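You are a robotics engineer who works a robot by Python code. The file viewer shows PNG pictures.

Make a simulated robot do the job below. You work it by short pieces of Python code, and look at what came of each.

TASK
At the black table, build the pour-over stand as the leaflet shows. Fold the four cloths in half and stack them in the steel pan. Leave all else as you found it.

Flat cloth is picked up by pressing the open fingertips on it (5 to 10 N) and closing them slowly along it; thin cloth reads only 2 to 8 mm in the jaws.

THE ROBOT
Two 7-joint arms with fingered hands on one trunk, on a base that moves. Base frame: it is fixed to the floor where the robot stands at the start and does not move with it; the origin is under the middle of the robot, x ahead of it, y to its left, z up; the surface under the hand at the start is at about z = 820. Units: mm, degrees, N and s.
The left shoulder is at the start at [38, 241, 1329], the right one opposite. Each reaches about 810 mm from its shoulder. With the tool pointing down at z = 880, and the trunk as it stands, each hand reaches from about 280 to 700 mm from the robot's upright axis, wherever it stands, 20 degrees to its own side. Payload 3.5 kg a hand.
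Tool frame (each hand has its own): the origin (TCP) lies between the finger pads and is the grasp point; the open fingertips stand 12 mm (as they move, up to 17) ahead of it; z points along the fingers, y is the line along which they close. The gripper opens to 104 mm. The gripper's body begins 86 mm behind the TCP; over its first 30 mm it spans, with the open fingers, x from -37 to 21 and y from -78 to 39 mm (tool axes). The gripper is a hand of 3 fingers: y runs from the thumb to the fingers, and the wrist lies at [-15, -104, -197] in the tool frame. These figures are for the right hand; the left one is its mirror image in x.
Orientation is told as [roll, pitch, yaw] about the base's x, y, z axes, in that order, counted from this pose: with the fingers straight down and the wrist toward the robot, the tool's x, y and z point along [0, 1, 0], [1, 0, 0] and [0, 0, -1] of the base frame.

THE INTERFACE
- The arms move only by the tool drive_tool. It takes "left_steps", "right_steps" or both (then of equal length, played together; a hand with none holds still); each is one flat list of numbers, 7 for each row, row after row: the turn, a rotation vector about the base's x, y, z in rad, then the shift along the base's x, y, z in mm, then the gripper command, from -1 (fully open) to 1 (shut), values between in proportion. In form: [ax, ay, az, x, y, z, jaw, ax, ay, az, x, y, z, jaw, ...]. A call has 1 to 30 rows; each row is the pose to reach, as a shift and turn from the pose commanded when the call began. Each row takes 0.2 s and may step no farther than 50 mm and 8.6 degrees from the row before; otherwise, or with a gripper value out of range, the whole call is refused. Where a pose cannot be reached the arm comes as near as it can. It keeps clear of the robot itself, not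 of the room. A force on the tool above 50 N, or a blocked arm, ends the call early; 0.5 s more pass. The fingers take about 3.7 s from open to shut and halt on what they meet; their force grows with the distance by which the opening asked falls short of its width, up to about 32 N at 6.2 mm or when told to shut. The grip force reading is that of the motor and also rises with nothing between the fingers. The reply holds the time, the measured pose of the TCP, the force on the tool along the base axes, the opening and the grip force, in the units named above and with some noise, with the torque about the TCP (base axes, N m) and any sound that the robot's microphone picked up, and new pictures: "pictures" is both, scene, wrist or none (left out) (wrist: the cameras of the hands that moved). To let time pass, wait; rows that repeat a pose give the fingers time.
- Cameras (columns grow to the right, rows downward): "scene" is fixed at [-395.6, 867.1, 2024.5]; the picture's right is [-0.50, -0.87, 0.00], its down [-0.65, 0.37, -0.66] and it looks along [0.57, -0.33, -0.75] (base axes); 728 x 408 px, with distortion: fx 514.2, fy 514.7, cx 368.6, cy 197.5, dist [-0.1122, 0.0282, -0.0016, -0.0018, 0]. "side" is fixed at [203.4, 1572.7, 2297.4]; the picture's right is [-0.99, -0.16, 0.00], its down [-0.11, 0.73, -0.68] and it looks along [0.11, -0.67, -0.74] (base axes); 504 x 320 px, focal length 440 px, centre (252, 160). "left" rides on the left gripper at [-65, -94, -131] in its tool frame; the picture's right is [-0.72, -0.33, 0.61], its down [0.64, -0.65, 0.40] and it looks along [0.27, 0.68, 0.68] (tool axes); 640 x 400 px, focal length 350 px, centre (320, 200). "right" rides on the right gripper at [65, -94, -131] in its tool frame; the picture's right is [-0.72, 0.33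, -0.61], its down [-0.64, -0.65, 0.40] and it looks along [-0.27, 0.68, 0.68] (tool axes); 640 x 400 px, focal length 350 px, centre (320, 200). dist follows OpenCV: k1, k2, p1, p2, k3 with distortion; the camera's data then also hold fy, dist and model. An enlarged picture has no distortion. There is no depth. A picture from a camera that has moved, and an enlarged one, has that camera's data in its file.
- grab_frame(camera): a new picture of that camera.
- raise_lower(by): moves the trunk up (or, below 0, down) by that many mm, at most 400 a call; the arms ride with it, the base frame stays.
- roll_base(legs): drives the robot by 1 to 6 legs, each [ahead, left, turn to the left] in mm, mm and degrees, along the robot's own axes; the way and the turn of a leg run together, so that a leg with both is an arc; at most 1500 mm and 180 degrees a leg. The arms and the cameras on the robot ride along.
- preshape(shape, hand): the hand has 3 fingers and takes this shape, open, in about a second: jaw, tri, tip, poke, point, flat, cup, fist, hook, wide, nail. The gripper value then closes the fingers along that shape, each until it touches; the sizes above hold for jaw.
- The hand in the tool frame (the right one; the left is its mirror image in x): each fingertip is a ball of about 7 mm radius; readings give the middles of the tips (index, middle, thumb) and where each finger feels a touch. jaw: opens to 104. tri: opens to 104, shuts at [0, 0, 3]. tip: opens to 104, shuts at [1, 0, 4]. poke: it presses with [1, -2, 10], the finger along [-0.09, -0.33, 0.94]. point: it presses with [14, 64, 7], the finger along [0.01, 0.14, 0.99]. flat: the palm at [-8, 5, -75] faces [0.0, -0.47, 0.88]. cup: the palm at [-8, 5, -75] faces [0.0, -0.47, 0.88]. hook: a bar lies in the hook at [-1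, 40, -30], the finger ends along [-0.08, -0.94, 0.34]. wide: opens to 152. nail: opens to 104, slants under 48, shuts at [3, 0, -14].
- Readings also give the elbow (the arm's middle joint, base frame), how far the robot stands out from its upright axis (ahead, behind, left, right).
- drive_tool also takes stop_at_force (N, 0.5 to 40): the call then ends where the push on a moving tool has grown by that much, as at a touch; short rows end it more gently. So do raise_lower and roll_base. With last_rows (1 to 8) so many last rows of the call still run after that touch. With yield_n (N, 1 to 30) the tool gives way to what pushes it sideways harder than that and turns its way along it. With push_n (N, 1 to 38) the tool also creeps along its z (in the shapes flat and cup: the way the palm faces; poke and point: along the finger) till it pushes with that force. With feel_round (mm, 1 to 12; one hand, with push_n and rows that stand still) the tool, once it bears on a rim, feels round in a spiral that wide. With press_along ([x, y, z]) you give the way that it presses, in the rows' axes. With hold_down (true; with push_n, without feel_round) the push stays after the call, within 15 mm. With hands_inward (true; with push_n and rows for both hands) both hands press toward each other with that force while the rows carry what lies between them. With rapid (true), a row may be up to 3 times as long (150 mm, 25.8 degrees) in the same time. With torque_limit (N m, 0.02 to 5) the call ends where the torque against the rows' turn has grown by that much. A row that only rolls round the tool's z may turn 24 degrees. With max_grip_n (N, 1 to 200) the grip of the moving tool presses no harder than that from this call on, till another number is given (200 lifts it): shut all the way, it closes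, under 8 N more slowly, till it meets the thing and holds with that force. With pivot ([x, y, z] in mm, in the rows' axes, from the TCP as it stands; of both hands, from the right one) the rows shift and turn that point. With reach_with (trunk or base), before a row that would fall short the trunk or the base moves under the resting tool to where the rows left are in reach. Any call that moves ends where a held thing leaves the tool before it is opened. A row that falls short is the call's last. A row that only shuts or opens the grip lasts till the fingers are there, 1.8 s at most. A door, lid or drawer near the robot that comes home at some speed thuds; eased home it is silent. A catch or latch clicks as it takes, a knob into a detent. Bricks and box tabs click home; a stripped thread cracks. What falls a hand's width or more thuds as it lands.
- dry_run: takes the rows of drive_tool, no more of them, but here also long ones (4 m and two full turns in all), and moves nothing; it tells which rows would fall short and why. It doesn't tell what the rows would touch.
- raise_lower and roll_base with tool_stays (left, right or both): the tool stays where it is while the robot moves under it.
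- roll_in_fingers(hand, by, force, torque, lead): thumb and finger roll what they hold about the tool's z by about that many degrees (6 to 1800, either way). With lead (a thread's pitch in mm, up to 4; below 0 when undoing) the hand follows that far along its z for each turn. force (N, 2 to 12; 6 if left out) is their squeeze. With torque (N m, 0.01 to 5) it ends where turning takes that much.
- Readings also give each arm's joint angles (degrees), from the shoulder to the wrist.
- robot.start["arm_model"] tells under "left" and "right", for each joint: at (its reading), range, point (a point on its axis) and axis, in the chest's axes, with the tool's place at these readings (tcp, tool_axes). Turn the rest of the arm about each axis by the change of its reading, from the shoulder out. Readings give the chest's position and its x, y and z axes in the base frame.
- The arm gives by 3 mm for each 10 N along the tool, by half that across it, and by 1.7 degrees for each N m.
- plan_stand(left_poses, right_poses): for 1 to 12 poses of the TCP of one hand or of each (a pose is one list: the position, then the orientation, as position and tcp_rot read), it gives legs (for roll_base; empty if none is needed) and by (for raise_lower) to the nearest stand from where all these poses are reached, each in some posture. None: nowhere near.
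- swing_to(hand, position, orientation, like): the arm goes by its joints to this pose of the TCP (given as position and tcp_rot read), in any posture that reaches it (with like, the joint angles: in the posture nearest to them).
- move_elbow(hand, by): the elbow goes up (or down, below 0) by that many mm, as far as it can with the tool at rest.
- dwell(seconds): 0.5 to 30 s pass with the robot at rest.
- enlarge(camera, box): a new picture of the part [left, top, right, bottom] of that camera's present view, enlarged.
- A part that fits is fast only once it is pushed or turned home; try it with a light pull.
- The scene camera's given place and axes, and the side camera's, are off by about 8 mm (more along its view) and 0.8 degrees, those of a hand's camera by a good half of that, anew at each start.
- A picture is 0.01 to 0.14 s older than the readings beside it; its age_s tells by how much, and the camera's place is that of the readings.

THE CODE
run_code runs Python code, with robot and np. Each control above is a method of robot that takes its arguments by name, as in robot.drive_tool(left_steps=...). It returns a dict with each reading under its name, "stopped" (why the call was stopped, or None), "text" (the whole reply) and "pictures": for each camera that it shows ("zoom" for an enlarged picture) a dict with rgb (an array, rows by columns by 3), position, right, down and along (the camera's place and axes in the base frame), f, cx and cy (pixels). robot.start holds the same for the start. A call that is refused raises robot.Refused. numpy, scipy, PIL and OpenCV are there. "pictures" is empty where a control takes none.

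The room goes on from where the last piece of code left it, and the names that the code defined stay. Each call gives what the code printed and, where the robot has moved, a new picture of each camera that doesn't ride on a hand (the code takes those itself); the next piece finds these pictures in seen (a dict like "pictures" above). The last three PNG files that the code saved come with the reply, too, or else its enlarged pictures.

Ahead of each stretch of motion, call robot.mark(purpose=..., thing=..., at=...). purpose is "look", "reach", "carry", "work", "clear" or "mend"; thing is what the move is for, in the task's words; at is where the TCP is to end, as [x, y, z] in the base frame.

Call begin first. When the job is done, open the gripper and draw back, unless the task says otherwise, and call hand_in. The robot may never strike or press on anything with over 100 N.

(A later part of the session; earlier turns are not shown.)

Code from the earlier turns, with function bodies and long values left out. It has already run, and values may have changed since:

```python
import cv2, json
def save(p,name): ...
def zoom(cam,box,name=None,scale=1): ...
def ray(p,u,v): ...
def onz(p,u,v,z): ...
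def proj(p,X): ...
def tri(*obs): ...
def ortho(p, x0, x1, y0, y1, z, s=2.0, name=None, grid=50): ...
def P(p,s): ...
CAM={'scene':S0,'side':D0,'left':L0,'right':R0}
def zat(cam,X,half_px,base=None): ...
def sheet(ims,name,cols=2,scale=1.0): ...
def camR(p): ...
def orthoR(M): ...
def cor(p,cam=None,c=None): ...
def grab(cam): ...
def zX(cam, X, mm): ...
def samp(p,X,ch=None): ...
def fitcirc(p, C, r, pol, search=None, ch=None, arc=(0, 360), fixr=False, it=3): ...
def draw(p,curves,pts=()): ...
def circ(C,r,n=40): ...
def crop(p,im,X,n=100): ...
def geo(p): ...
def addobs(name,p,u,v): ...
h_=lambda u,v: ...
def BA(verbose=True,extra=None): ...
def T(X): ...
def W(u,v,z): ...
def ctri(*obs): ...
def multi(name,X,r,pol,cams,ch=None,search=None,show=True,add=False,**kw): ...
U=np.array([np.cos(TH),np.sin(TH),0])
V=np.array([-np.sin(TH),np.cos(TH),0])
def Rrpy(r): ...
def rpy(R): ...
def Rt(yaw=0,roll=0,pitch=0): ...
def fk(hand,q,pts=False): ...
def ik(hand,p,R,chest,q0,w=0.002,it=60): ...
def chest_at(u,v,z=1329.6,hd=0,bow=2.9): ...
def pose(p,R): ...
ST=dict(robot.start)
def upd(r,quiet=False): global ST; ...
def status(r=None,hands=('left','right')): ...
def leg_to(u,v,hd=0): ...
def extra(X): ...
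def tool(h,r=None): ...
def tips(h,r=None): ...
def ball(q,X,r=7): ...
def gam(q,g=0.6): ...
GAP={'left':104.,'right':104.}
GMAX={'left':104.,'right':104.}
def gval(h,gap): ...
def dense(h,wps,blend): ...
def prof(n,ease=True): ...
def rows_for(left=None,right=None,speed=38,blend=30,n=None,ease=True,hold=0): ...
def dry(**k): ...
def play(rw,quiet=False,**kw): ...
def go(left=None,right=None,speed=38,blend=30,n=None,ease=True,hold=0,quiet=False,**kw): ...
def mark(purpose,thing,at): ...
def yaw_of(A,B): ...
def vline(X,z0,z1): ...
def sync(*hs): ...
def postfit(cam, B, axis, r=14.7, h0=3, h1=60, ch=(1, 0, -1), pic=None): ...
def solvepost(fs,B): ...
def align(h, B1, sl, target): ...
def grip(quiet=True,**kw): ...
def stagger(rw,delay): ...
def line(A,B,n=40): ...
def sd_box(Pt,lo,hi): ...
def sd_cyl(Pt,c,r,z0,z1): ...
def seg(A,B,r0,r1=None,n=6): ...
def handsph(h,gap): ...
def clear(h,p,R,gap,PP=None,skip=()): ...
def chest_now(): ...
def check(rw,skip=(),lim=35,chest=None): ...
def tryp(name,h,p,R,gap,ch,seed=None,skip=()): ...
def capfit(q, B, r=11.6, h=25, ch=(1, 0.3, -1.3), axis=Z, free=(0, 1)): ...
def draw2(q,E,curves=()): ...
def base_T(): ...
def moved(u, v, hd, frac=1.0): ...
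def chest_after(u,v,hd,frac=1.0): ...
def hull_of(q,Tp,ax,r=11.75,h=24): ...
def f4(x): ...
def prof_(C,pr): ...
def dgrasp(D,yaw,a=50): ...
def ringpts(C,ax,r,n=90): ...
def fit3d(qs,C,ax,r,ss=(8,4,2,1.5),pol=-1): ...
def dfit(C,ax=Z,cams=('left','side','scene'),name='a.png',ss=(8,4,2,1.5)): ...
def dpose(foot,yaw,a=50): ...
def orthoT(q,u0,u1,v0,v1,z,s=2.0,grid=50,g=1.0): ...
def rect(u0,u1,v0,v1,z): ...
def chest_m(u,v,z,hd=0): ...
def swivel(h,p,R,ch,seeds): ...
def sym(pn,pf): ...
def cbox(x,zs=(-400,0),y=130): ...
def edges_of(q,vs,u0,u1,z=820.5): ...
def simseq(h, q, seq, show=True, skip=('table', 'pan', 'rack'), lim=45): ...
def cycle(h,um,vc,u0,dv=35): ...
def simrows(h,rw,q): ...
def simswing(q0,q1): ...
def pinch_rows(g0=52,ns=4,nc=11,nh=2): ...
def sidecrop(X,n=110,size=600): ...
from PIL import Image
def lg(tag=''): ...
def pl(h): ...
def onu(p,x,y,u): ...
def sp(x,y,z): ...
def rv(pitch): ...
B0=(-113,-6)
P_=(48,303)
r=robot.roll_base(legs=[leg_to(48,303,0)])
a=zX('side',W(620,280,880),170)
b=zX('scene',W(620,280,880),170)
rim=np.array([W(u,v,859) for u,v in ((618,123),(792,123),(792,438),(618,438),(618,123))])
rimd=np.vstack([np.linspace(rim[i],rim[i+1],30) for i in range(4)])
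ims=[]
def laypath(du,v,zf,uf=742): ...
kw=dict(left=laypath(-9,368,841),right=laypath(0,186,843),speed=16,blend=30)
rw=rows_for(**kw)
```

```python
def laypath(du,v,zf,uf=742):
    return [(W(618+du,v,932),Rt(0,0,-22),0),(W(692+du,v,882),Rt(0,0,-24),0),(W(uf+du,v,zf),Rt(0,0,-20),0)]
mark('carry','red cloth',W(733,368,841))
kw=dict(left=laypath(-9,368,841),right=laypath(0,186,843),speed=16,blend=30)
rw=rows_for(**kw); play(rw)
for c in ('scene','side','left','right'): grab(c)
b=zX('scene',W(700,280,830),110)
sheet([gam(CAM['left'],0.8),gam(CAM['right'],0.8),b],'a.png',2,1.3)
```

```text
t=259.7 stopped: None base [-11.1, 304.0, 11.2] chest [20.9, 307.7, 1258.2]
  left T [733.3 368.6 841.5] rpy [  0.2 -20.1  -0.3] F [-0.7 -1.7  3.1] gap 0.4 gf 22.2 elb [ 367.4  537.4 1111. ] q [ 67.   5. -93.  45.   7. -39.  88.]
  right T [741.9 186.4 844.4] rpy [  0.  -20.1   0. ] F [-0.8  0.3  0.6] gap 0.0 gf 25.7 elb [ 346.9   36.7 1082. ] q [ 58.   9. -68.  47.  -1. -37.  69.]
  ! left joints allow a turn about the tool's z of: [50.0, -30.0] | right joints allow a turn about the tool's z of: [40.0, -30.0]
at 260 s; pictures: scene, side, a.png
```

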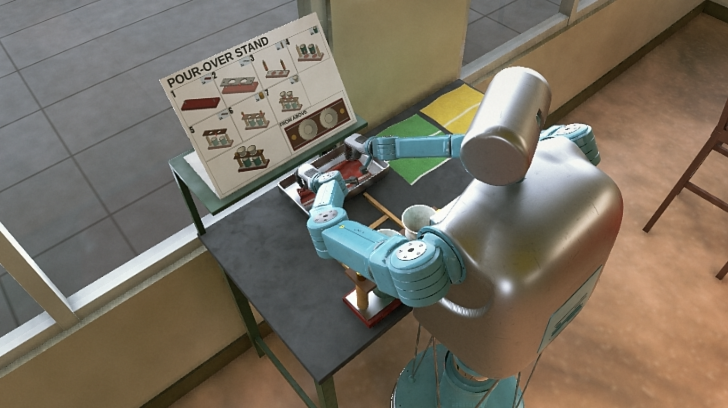

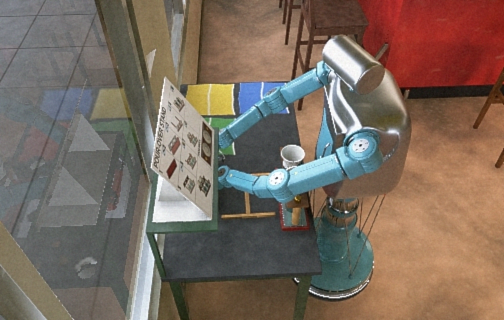

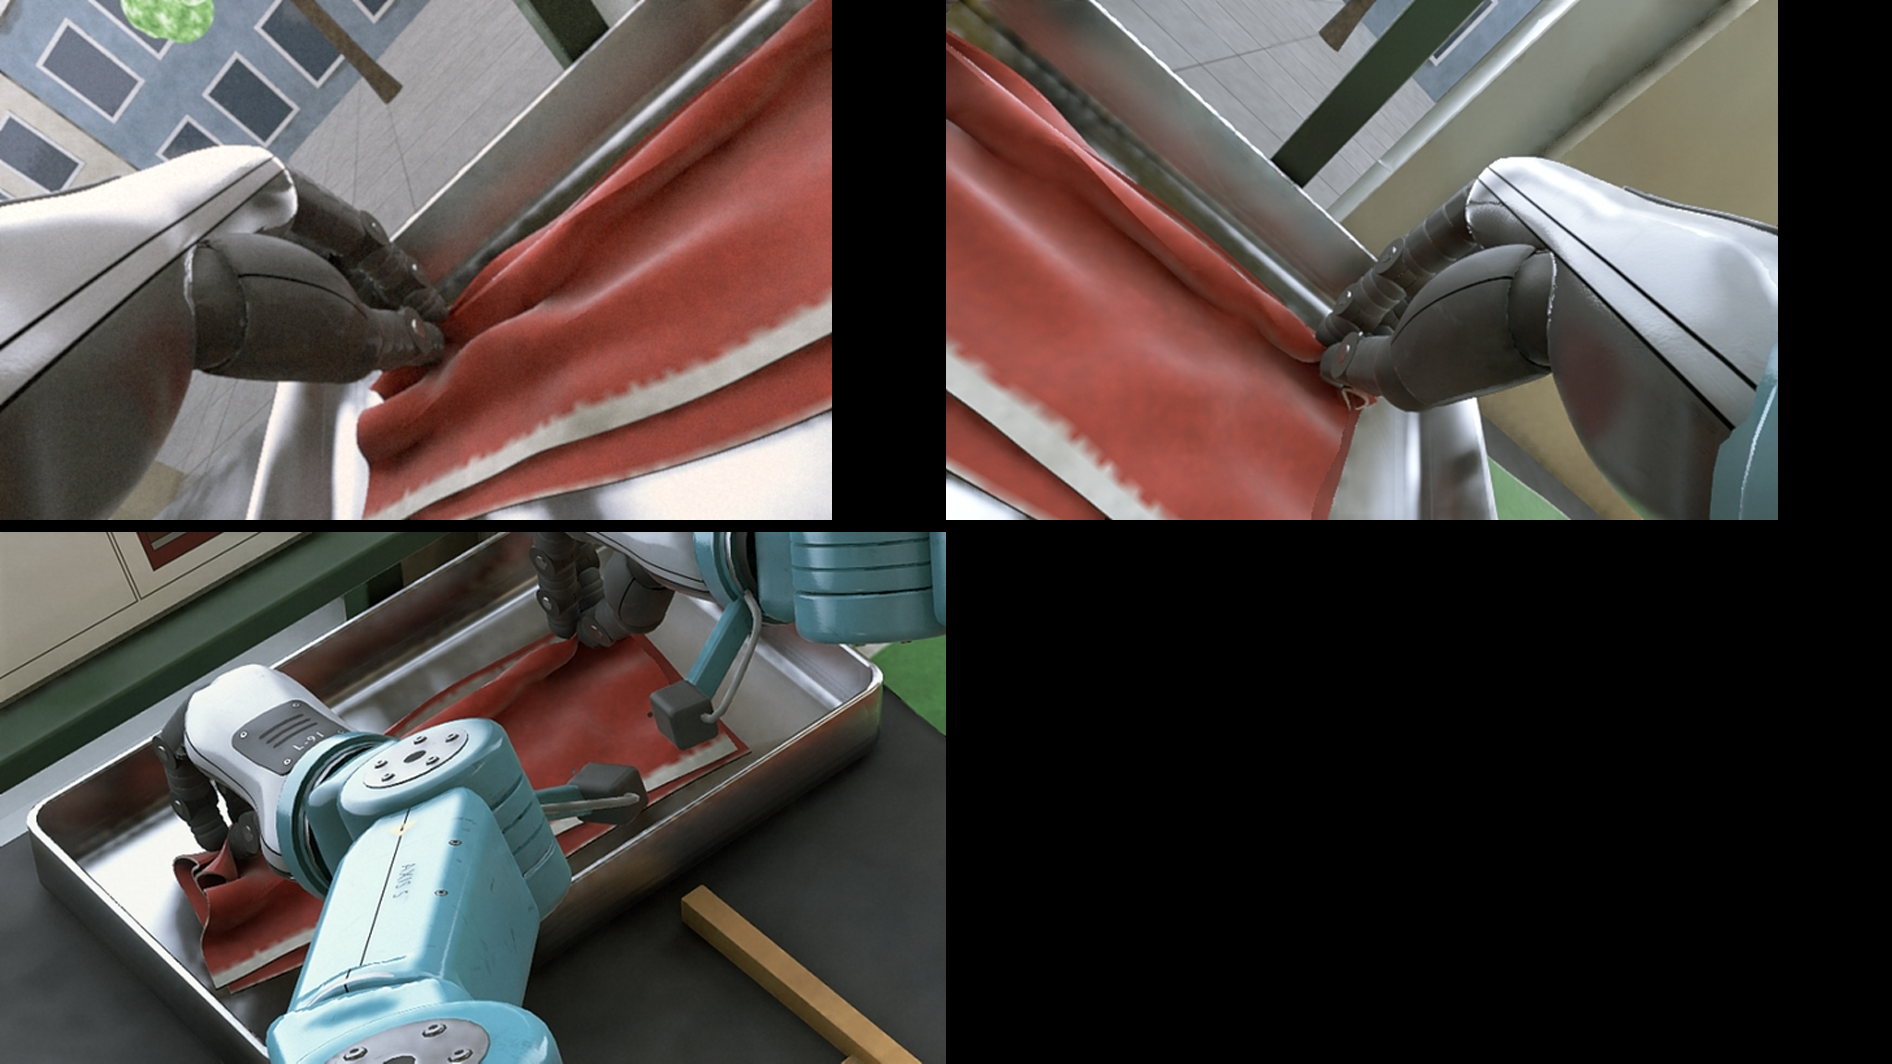

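```python
mark('clear','red cloth',W(700,372,900))
grip(left=22,right=22)
kw=dict(left=[(W(735,369,870),Rt(0,0,-21),22),(W(690,372,905),Rt(0,0,-23),28)],right=[(W(742,186,872),Rt(0,0,-21),22),(W(690,182,905),Rt(0,0,-23),28)],speed=22,blend=20)
rw=rows_for(**kw); check(rw,lim=40); play(rw)
for c in ('scene','side','left','right'): grab(c)
b=zX('scene',W(700,280,830),110)
sheet([gam(CAM['left'],0.8),gam(CAM['right'],0.8),b],'a.png',2,1.3)
```

```text
grip {'left': (23.4, 0.0, None), 'right': (25.2, 0.2, None)} t 260.9
check left 6 rows, ik err 0 {'shelf': (27, 2), 'table': (13, 0), 'pan': (9, 0)} elbow [ 367.   608.3 1129.7] q [ 70.  19. -93.  77.   5. -58.  90.]
check right 6 rows, ik err 0 {'table': (16, 0), 'pan': (12, 0)} elbow [ 323.8  -34.  1073.5] q [ 54.  22. -67.  81.  -2. -56.  70.]
t=262.6 stopped: None base [-11.1, 304.0, 11.2] chest [21.1, 307.6, 1258.3]
  left T [689.9 372.5 904.9] rpy [ -0.2 -22.9   0.1] F [ 0.1 -0.6  1.8] gap 26.6 gf 0.0 elb [ 367.6  609.8 1130. ] q [ 70.  19. -93.  77.   5. -58.  90.]
  right T [690.  182.1 905.5] rpy [ -0.2 -23.    0.1] F [-0.9 -0.8  0.8] gap 29.9 gf 0.1 elb [ 324.6  -34.3 1075. ] q [ 54.  22. -67.  81.  -2. -56.  70.]
  ! left joints allow a turn about the tool's z of: [110.0, -80.0] | right joints allow a turn about the tool's z of: [90.0, -50.0]
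at 263 s; pictures: scene, side, a.png
```

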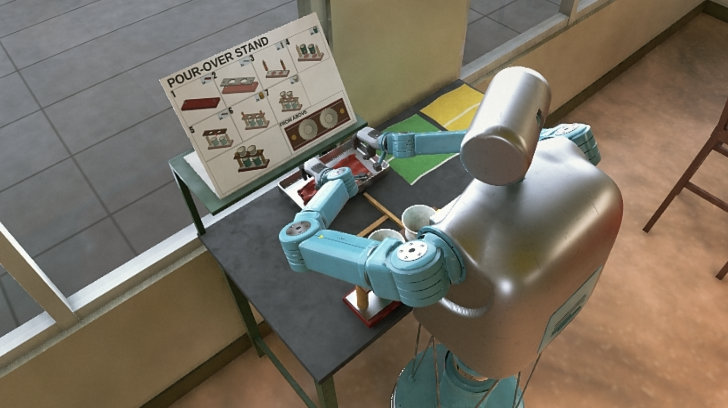

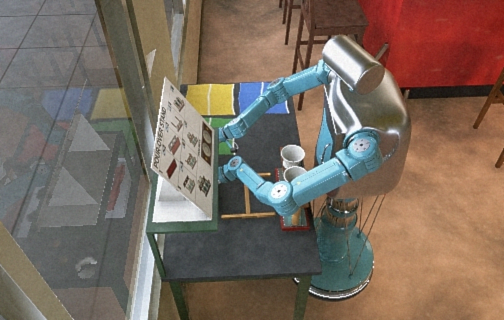

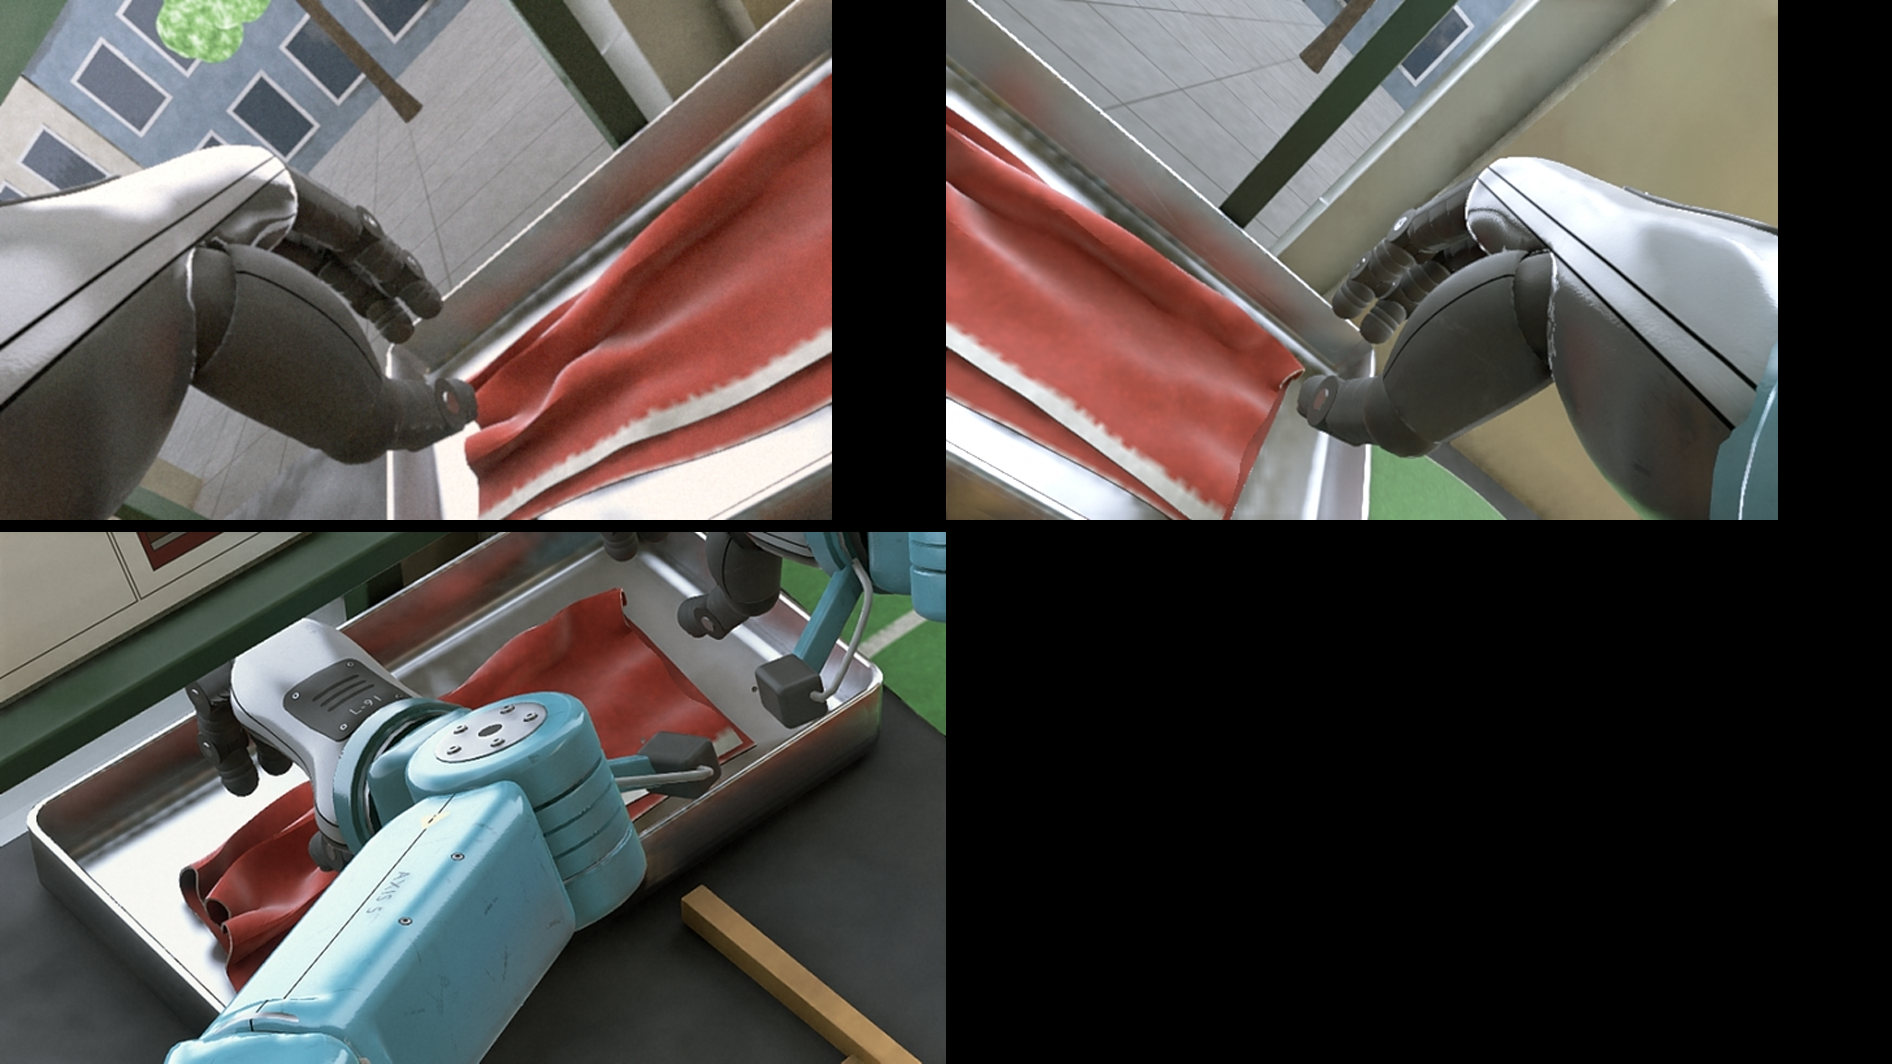

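```python
o1=orthoT(b,600,810,105,455,826,2.2,50); o2=orthoT(cor(CAM['left'],'left'),600,810,105,455,826,2.2,50); o3=orthoT(cor(CAM['right'],'right'),600,810,105,455,826,2.2,50)
c=zX('scene',W(710,400,830),25)
sheet([o1,o2,o3,c],'a.png',2,1.1)
```

```text
at 263 s; pictures: a.png
```

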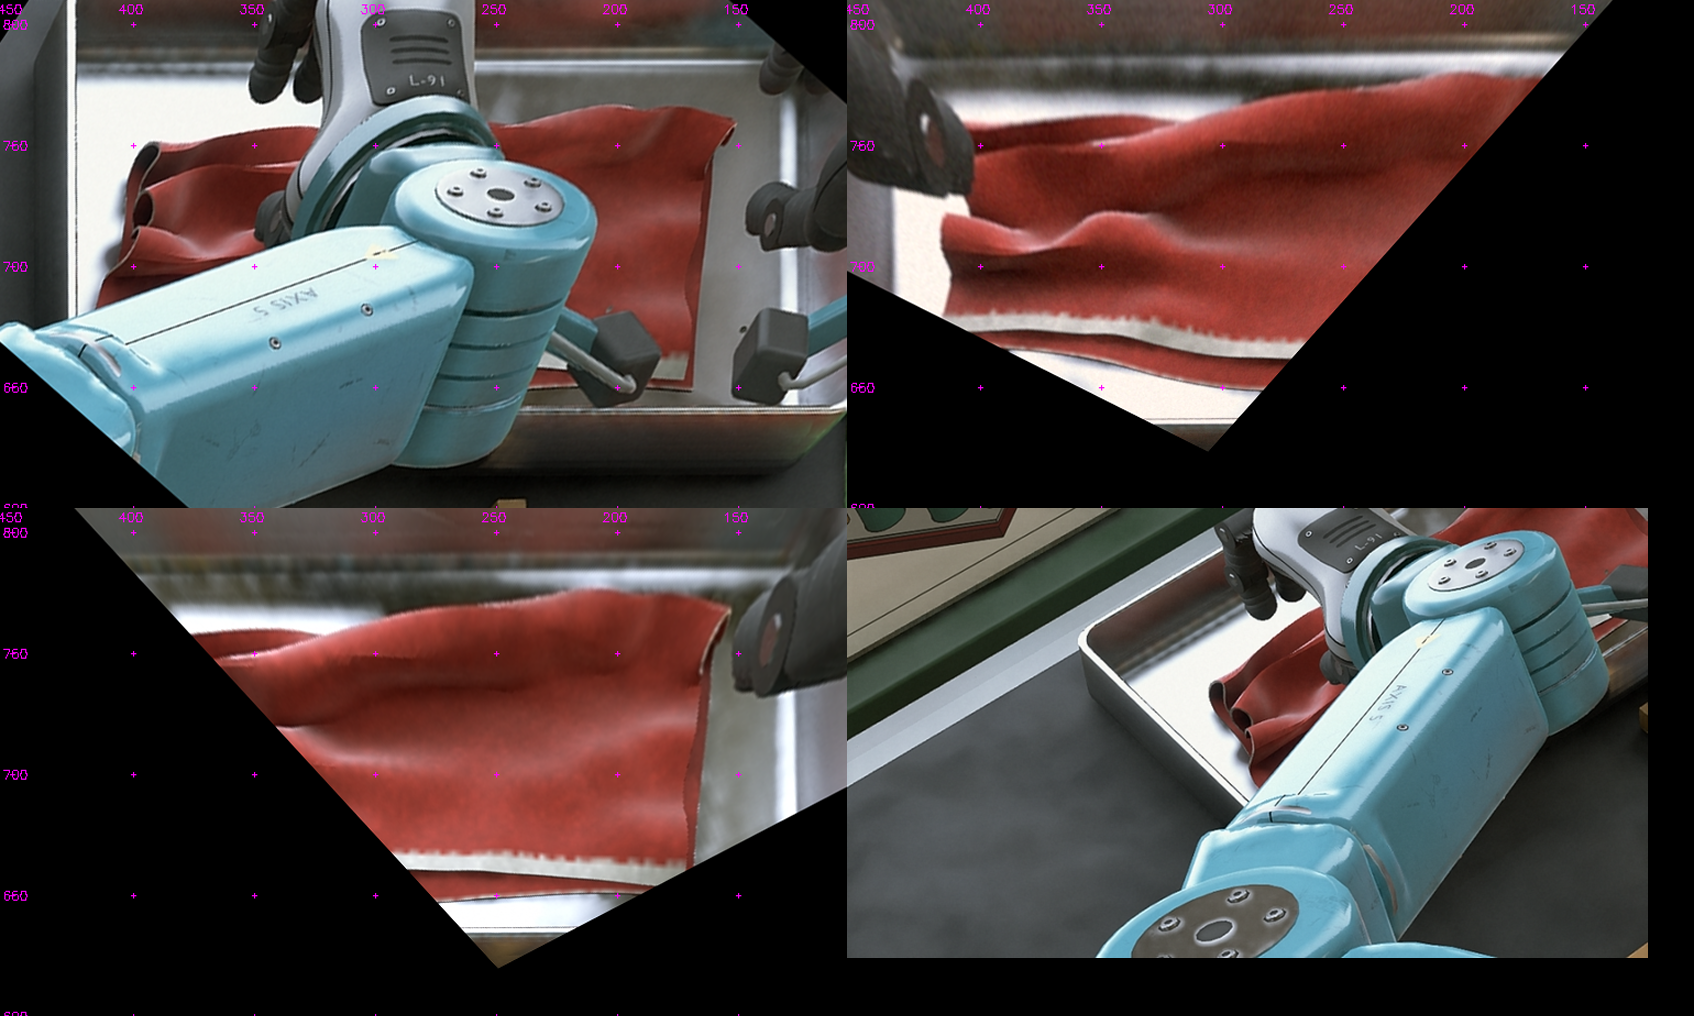

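```python
c=zX('scene',W(715,400,830),25)
p=proj(c,W(715,400,830)); print(p,c['f'])
x0,y0=int(p[0])-90,int(p[1])-100
Image.fromarray(c['rgb'][y0:y0+180,x0:x0+200]).resize((1200,1080),Image.BICUBIC).save('a.png'); print(x0,y0)
d=zX('left',W(725,370,830),50)
sheet([gam(d,0.8)],'b.png',1,2)
```

```text
[365.9 204.1] 3068.1
275 104
at 263 s; pictures: a.png, b.png
```

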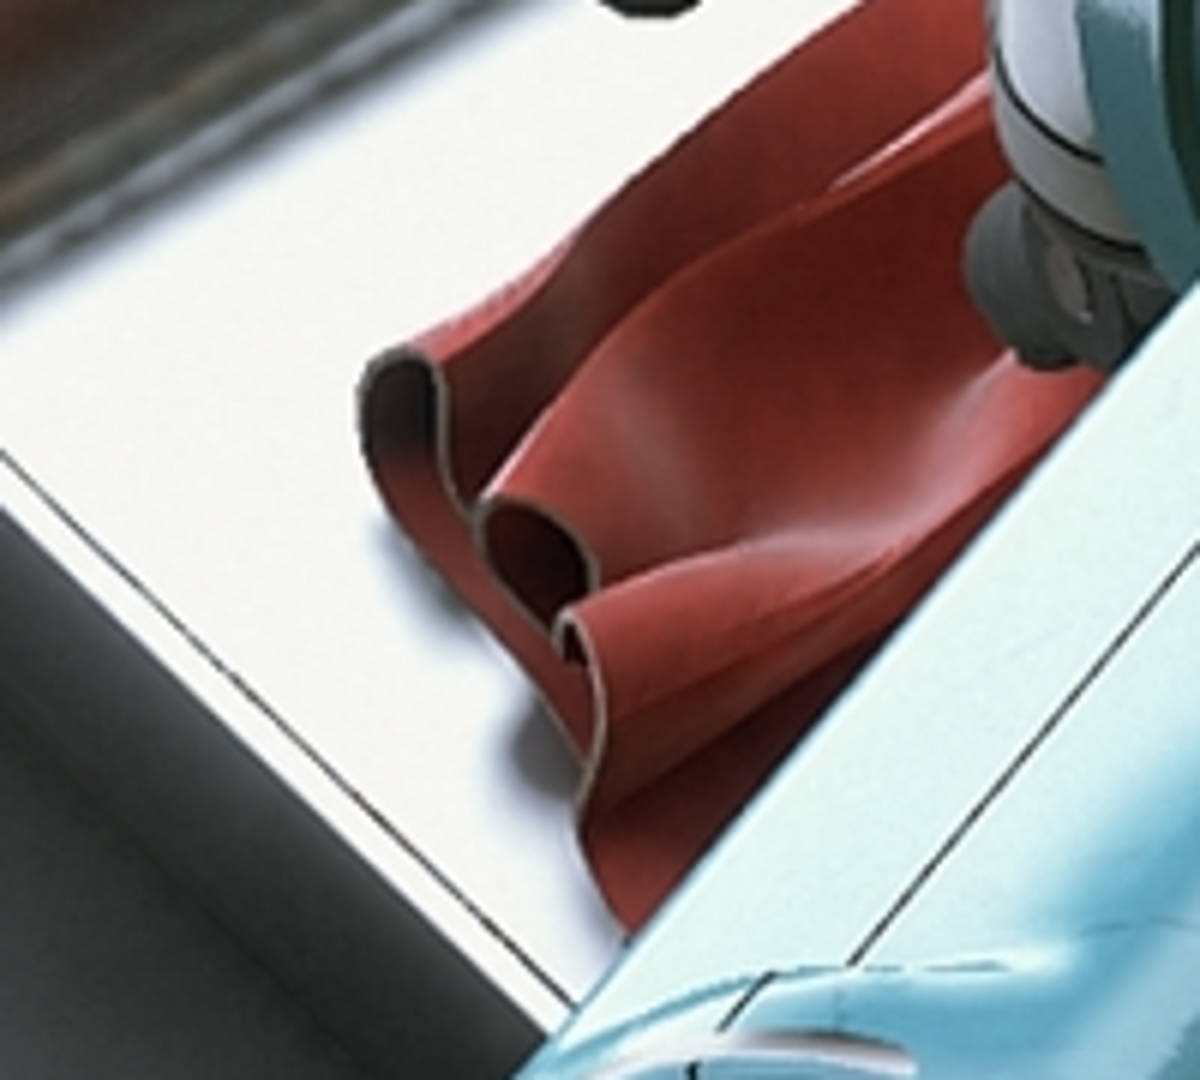

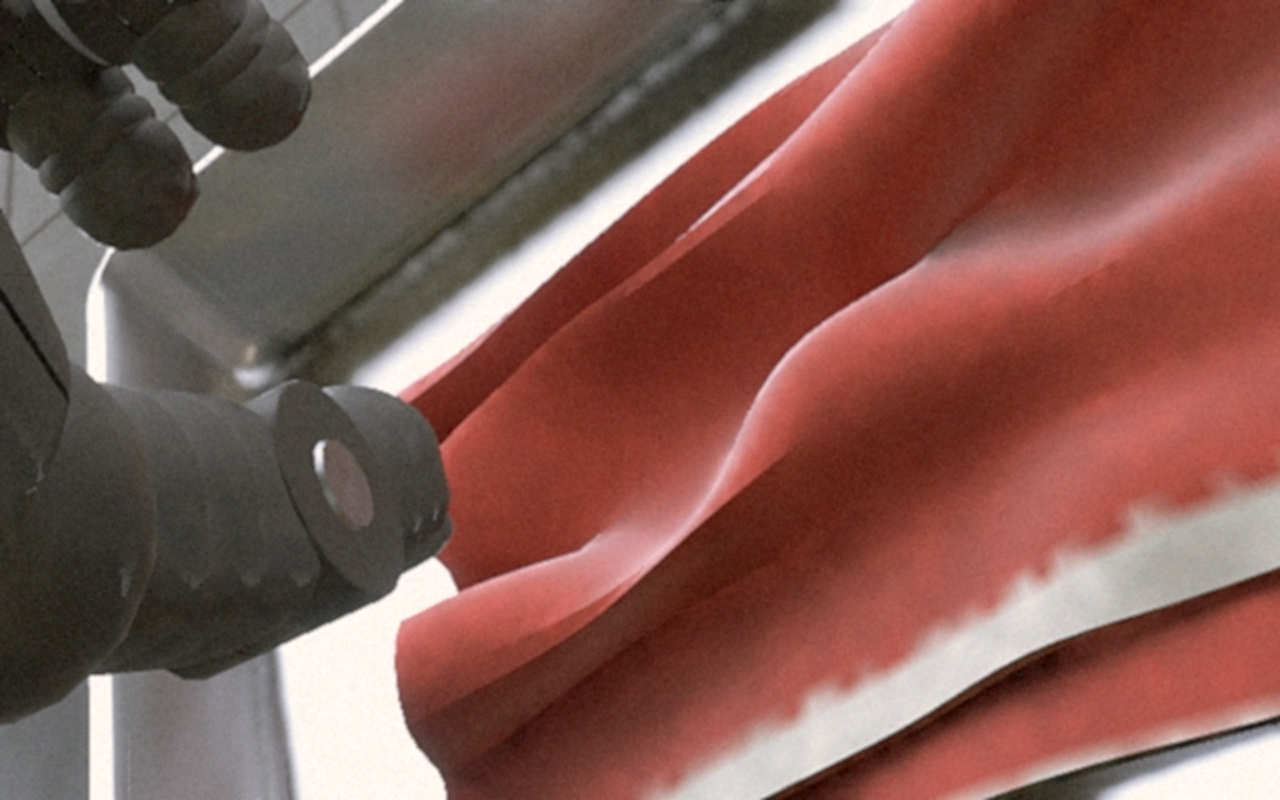

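```python
def sc(x,y): return (c,275+x/6,104+y/6)
X,e=tri(sc(570,612),(d,400/2,625/2)); print('wave end',T(X),e)
X,e=tri(sc(582,835),(d,447/2,785/2)); print('wave foot',T(X),e)
def onv(p,x,y,v):
    o,dd=ray(p,x,y); return o+dd*(v-o@V)/(dd@V)
for n,xy in {'far crest':(405,348),'far out':(360,420),'far foot':(420,545),'sheet':(455,490),'near crest':(510,498),'near front':(482,535),'wave':(570,612)}.items():
    print(n,[T(onv(*sc(*xy),v)).round().tolist() for v in (396,400,404)])
# crest lines: nearest approach of rays
def match(sp_,poly):
    best=None
    P=np.array(poly,float); P=np.vstack([np.linspace(P[i],P[i+1],40) for i in range(len(P)-1)])
    for x,y in P:
        X,e=tri(sc(*sp_),(d,x/2,y/2))
        if best is None or e[0]<best[1]: best=(T(X).round(),e[0])
    return best
for s_ in ((500,290),(600,210),(760,80)): print('far',match(s_,[(400,400),(500,322),(640,205),(760,100),(890,25)]))
for s_ in ((550,400),(640,305),(800,205)): print('near',match(s_,[(440,445),(560,325),(680,238),(790,140),(900,15)]))
```

```text
wave end [704.5 403.9 841.5] [0.7, 0.7]
wave foot [695.1 411.6 826.3] [0.8, 0.8]
far crest [[739.0, 396.0, 839.0], [732.0, 400.0, 848.0], [725.0, 404.0, 857.0]]
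far out [[750.0, 396.0, 821.0], [742.0, 400.0, 831.0], [735.0, 404.0, 840.0]]
far foot [[743.0, 396.0, 811.0], [735.0, 400.0, 820.0], [728.0, 404.0, 829.0]]
sheet [[735.0, 396.0, 825.0], [728.0, 400.0, 834.0], [720.0, 404.0, 843.0]]
near crest [[725.0, 396.0, 832.0], [718.0, 400.0, 841.0], [711.0, 404.0, 850.0]]
near front [[731.0, 396.0, 822.0], [724.0, 400.0, 831.0], [717.0, 404.0, 840.0]]
wave [[718.0, 396.0, 823.0], [711.0, 400.0, 832.0], [704.0, 404.0, 841.0]]
far (array([736., 388., 843.]), 0.0)
far (array([740., 374., 841.]), 0.0)
far (array([746., 353., 838.]), 0.0)
near (array([724., 392., 843.]), 0.5)
near (array([726., 380., 844.]), 0.0)
near (array([723., 364., 848.]), 0.0)
at 263 s; pictures: none, as the robot has not moved
```

```python
mark('work','red cloth',W(750,377,836))
r=robot.preshape(shape='poke',hand='left'); upd(r); print(ST['left_fingertips'],ST['left_shape'],ST['left_finger_gap']); sync('left')
print(r['text'][:600])
```

```text
t=264.2 stopped: None base [-11.1, 304.0, 11.2] chest [21.0, 307.7, 1258.4]
  left T [690.  372.5 904.9] rpy [ -0.2 -22.9   0. ] F [-0.1 -0.5  1.8] gap 0.0 gf 0.0 elb [ 367.4  608.8 1130. ] q [ 70.  19. -93.  77.   5. -58.  90.]
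  right T [690.1 182.4 905.6] rpy [ -0.2 -23.    0.2] F [-0.6 -0.8  1. ] gap 29.9 gf 0.1 elb [ 325.6  -34.5 1075. ] q [ 54.  22. -67.  81.  -2. -56.  70.]
[[-1.8, 4.0, 3.3], [8.4, -2.9, -41.7], [-12.1, 1.7, -38.0]] poke 0.0
clock: 264.2
left_position: [603.6, 500.5, 904.9]
left_tcp_rot: [-0.2, -22.9, 11.3]
left_contact_force: [0.0, -0.5, 1.8]
left_ft_torque: [0.05, 0.22, 0.05]
left_finger_gap: 0.0
left_finger_force: 0.0
left_shape: poke
left_fingertips: [[-1.8, 4.0, 3.3], [8.4, -2.9, -41.7], [-12.1, 1.7, -38.0]]
left_joint angles: [69.9, 19.1, -92.6, 77.1, 4.8, -57.9, 90.1]
left_elbow: [241.0, 669.0, 1130.0]
right_position: [641.0, 314.1, 905.6]
right_tcp_rot: [-0.2, -23.0, 11.5]
right_contact_force: [-0.4, -0.9, 1.0]
right_ft_torque: [0.08, 0.08, 0.09]
right_finger_gap: 29.9
right_finger_force: 0.1
right_shape:
at 264 s; pictures: scene, side
```

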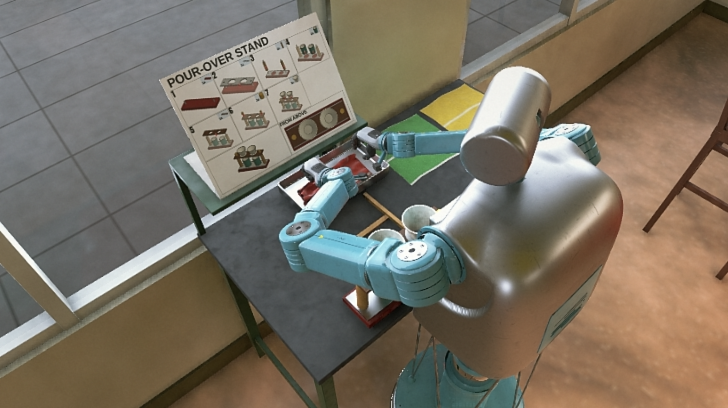

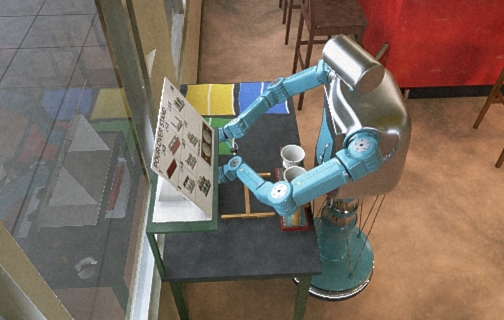

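```python
GAP['left']=GMAX['left']; g=GMAX['left']; print(g)
rw=rows_for(left=[(W(727,378,865),Rt(0,0,-22),g),(W(727,378,838),Rt(0,0,-22),g)],speed=18,blend=12); check(rw,lim=40); play(rw)
grab('scene'); c1=zX('scene',W(725,390,830),25)
rows=[[0,0,0,0,0,0,-1]]*4+[[0,0,0,*(U*20*i/6),-1] for i in range(1,7)]
r=play({'left':np.array(rows)},push_n=3.5); pl('left')
grab('scene'); grab('left'); c2=zX('scene',W(725,390,830),25); d=zX('left',W(730,370,830),60)
sheet([c1['rgb'][80:330,220:560],c2['rgb'][80:330,220:560]],'a.png',2,2.5); sheet([gam(d,0.8)],'b.png',1,1.5)
```

```text
104.0
check left 7 rows, ik err 0 {'shelf': (32, 0), 'wall': (30, 4), 'table': (-15, 6), 'pan': (-8, 5)} elbow [ 363.3  554.  1105.4] q [ 65.   9. -94.  50.   1. -41.  93.]
t=266.0 stopped: None base [-11.1, 304.0, 11.2] chest [21.2, 307.7, 1257.8]
  left T [727.6 377.8 838.7] rpy [  0.2 -22.3  -0.1] F [-0.5 -0.4  2.1] gap 0.0 gf 0.0 elb [ 363.5  553.5 1105. ] q [ 66.   8. -94.  50.   1. -41.  93.]
  ! left joints allow a turn about the tool's z of: [60.0, -40.0]
t=268.3 stopped: None base [-11.1, 304.0, 11.2] chest [21.1, 307.7, 1257.8]
  left T [747.1 378.  837.1] rpy [  0.2 -22.3   0. ] F [-0.4 -0.9  1.9] gap 0.0 gf 0.1 elb [ 365.1  525.7 1107. ] q [ 66.   3. -93.  38.   2. -34.  91.]
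  ! left joints allow a turn about the tool's z of: [40.0, -20.0]
left gap 0.0 gf 0.1 tips [[-2.1, 0.3, 3.0], [8.7, -4.1, -47.2], [-6.3, -3.2, -40.7]] world [[748.4772098528015, 375.95578869891995, 834.431442475097], [725.3433988035954, 386.5804922005799, 879.2419597879048], [728.6624057982361, 371.603272819912, 873.5212000312928]] F [-0.4 -0.9  1.9] tq [125.5 117.7 100. ]
at 268 s; pictures: scene, side, a.png, b.png
```

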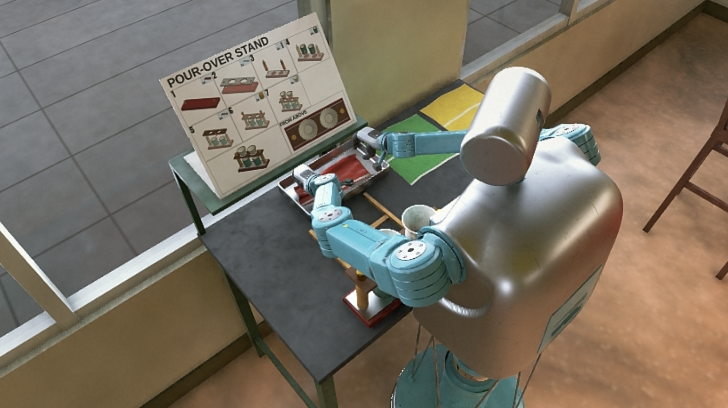

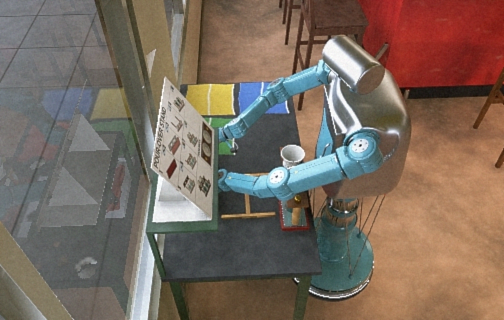

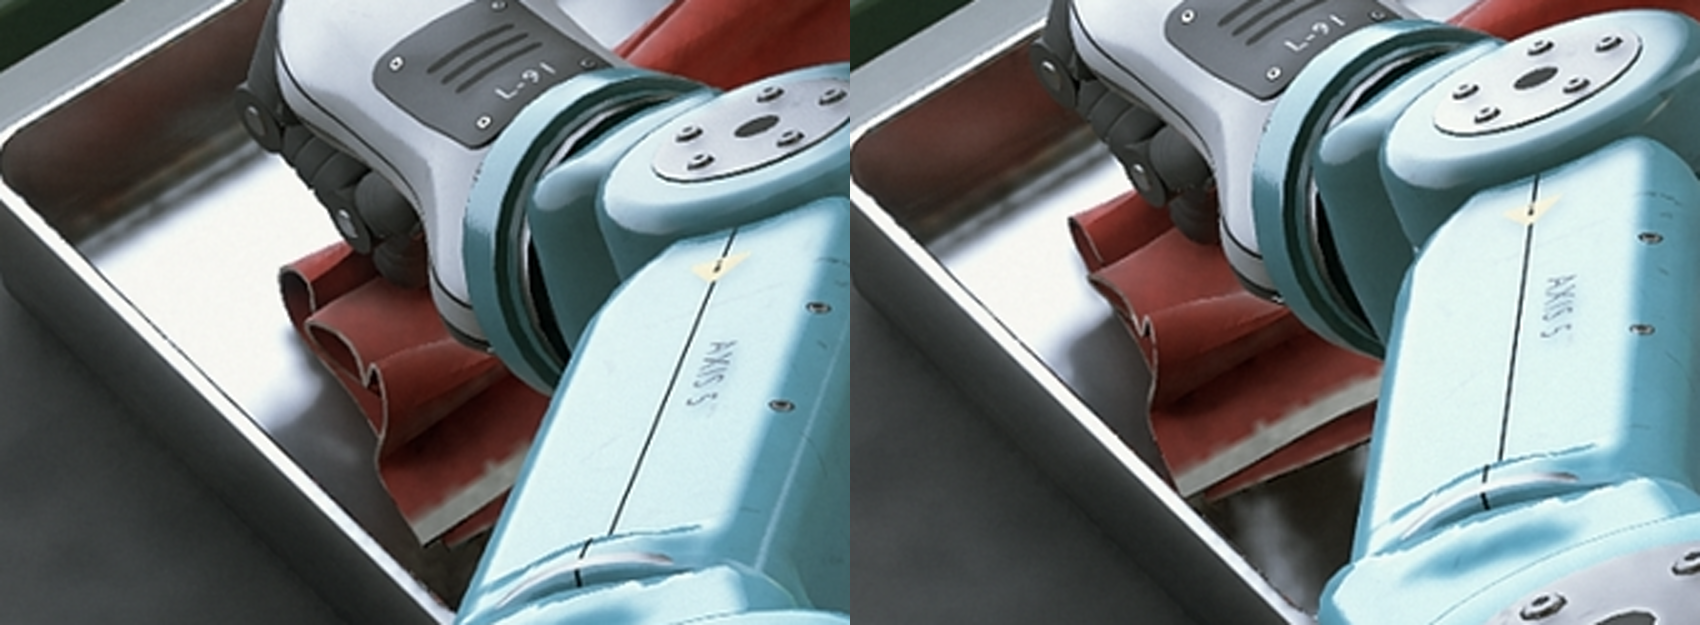

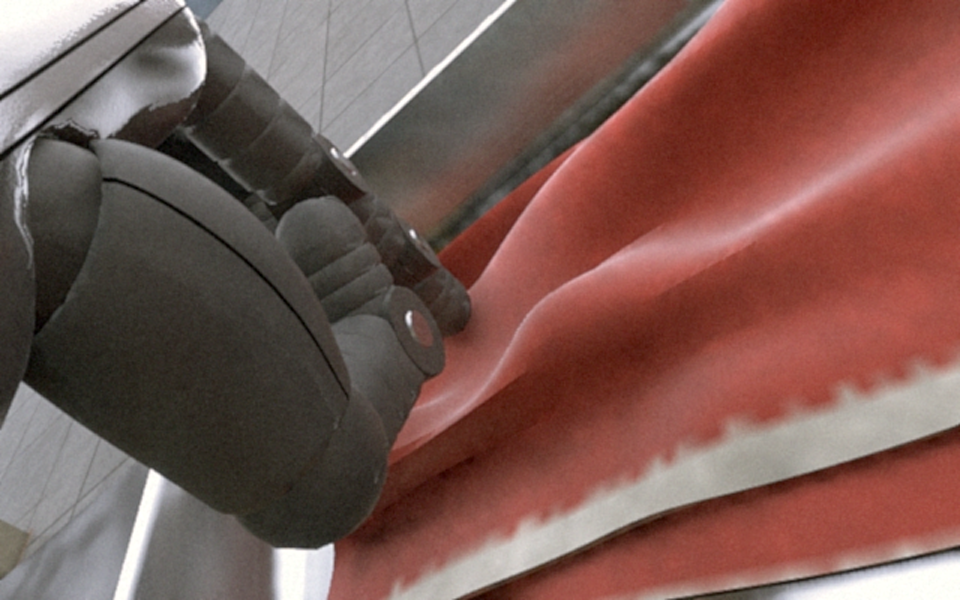

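```python
mark('mend','red cloth',W(713,378,836))
rows=[[0,0,0,0,0,0,-1]]*2+[[0,0,0,*(-U*34*i/8),-1] for i in range(1,9)]
r=play({'left':np.array(rows)},push_n=5); pl('left')
go(left=[(W(712,378,865),Rt(0,0,-22),104),(W(690,378,900),Rt(0,0,-23),104)],speed=22,blend=15)
grab('scene'); grab('left'); c=zX('scene',W(705,390,830),25); d=zX('left',W(715,370,830),60)
sheet([c['rgb'][80:330,220:560]],'a.png',1,4); sheet([gam(d,0.8)],'b.png',1,1.5)
```

```text
cmd offset left [-0.5  0.6 -1.6]
t=270.7 stopped: None base [-11.1, 304.0, 11.2] chest [20.8, 307.7, 1257.9]
  left T [714.2 377.8 835.8] rpy [  0.2 -22.5  -0.1] F [ 0.6 -1.2  5.8] gap 0.0 gf 0.1 elb [ 358.8  565.7 1099. ] q [ 64.  11. -92.  55.  -2. -44.  93.]
  ! left joints allow a turn about the tool's z of: [70.0, -40.0]
left gap 0.0 gf 0.1 tips [[-2.5, 1.2, 3.6], [8.7, -4.1, -47.2], [-6.3, -3.2, -40.7]] world [[716.6551744537546, 375.29289169618386, 832.9252117112283], [692.3227270402442, 386.35798333383434, 877.8659031825346], [695.6355377411522, 371.3749591902343, 872.1567637752117]] F [ 0.6 -1.2  5.8] tq [105.9 172.6  50. ]
t=272.2 stopped: None base [-11.1, 304.0, 11.2] chest [21.0, 307.7, 1258.5]
  left T [690.5 377.9 899.8] rpy [  0.1 -22.6   0. ] F [-0.6 -1.2  1.6] gap 0.0 gf 0.0 elb [ 363.9  611.7 1125. ] q [ 69.  20. -91.  76.   4. -57.  89.]
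  ! left joints allow a turn about the tool's z of: [70.0, -80.0]
at 272 s; pictures: scene, side, a.png, b.png
```

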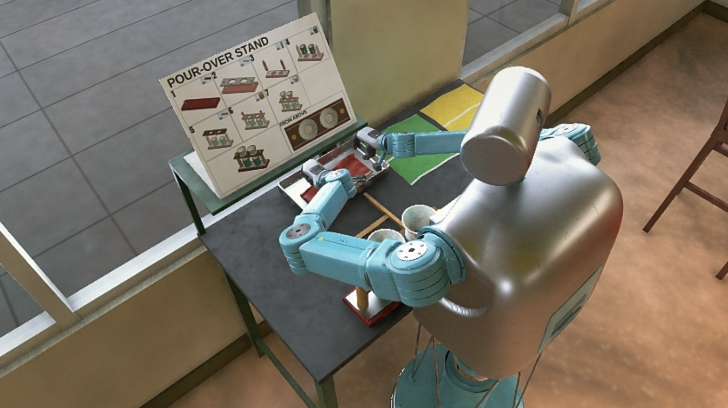

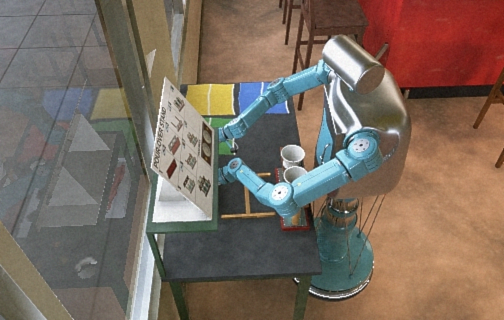

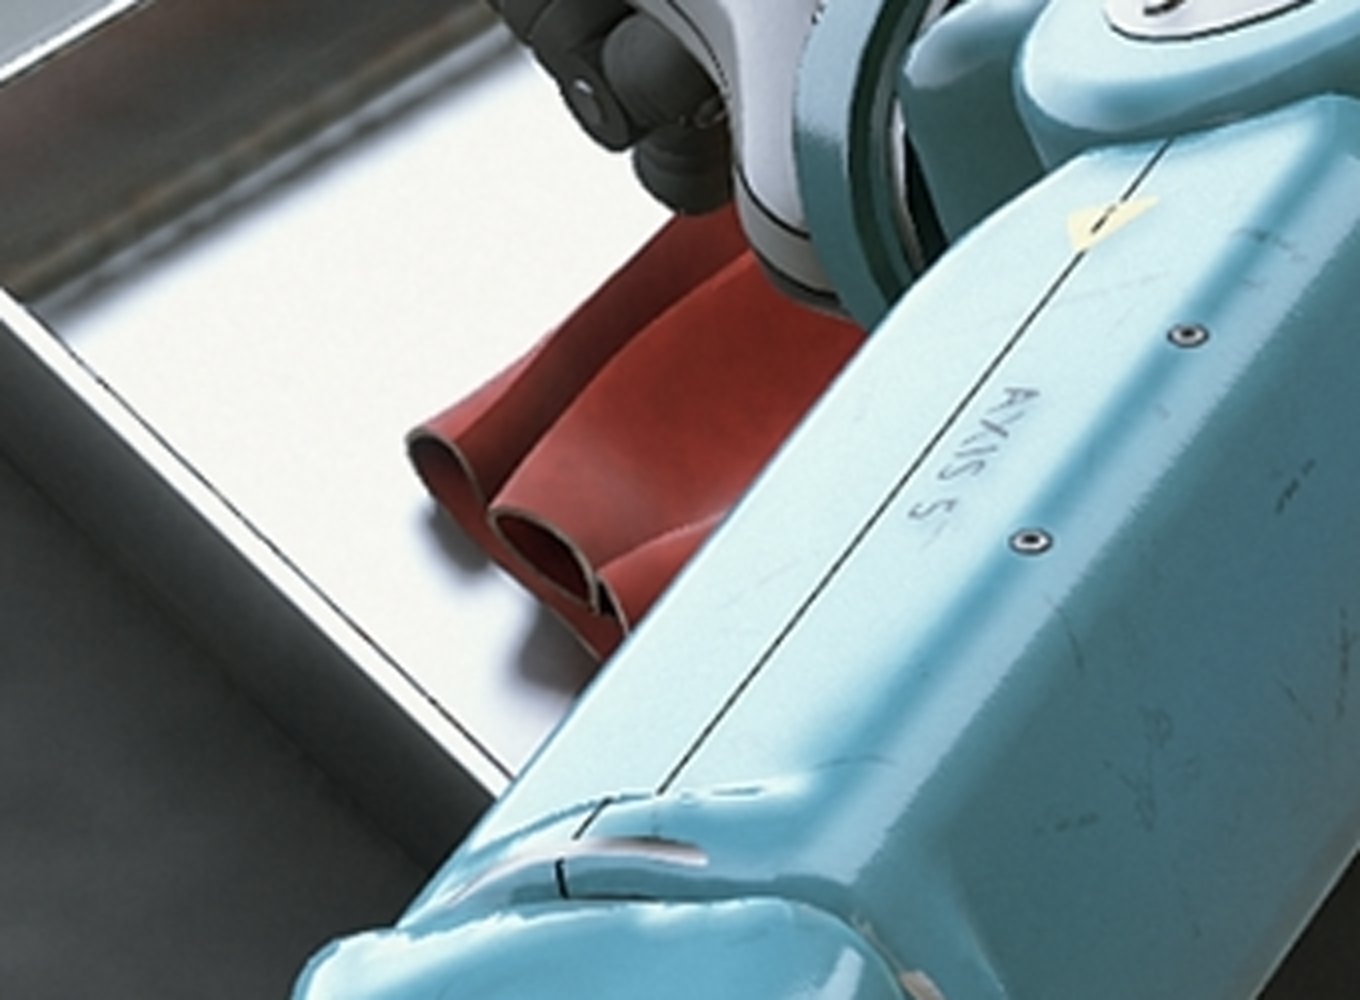

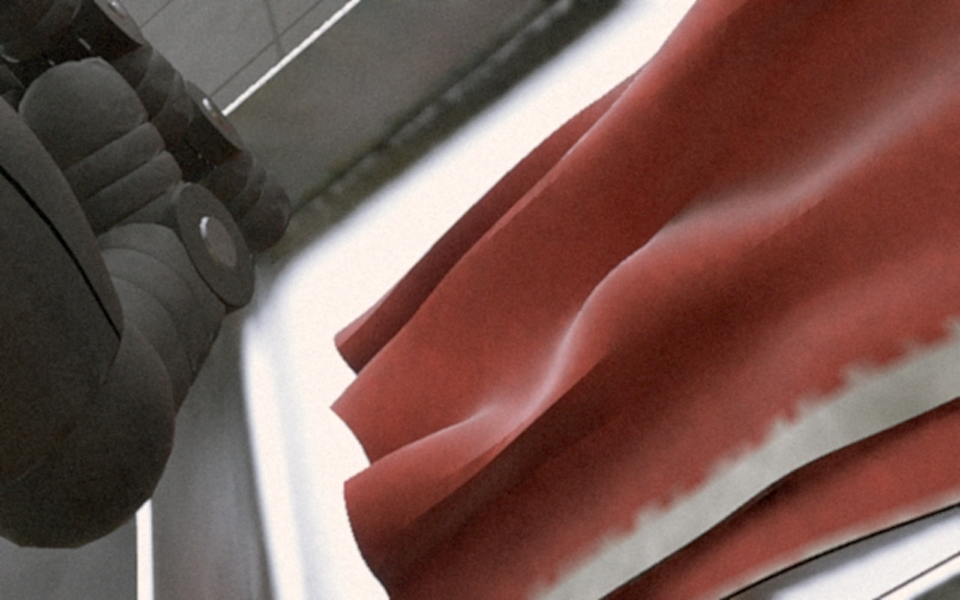

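```python
def sc(x,y): return (c,220+x/4,80+y/4)
for n,s_,l_ in (('far',(408,438),(335,338)),('near',(492,512),(331,407)),('wave',(598,572),(345,485))):
    X,e=tri(sc(*s_),(d,l_[0]/1.5,l_[1]/1.5)); print(n,T(X),e)
for s_ in ((480,385),(560,325),(660,230)): 
    best=None; P=np.array([(335,338),(400,280),(480,200),(560,125),(635,75)],float); P=np.vstack([np.linspace(P[i],P[i+1],40) for i in range(len(P)-1)])
    rs=[tri(sc(*s_),(d,x/1.5,y/1.5)) for x,y in P]; X,e=min(rs,key=lambda t:t[1][0]); print('far',T(X).round(),e)
for s_ in ((540,440),(620,345),(730,265)): 
    P=np.array([(331,407),(400,330),(480,240),(560,160),(640,65)],float); P=np.vstack([np.linspace(P[i],P[i+1],40) for i in range(len(P)-1)])
    rs=[tri(sc(*s_),(d,x/1.5,y/1.5)) for x,y in P]; X,e=min(rs,key=lambda t:t[1][0]); print('near',T(X).round(),e)
grab('right'); b=zX('scene',W(700,280,830),110)
o1=orthoT(b,600,810,105,455,826,2.2,50); o2=orthoT(cor(CAM['left'],'left'),600,810,105,455,826,2.2,50); o3=orthoT(cor(CAM['right'],'right'),600,810,105,455,826,2.2,50)
sheet([o1,o2,o3],'a.png',2,1.1)
```

```text
far [725.9 402.5 833.8] [0.6, 0.6]
near [704.7 404.  838.7] [0.8, 0.8]
wave [683.6 402.  843. ] [0.4, 0.4]
far [723. 392. 838.] [0.0, 0.0]
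far [724. 379. 839.] [0.1, 0.1]
far [730. 358. 838.] [0.0, 0.0]
near [710. 392. 838.] [0.0, 0.0]
near [718. 374. 837.] [0.0, 0.0]
near [714. 358. 844.] [0.1, 0.1]
at 272 s; pictures: a.png
```

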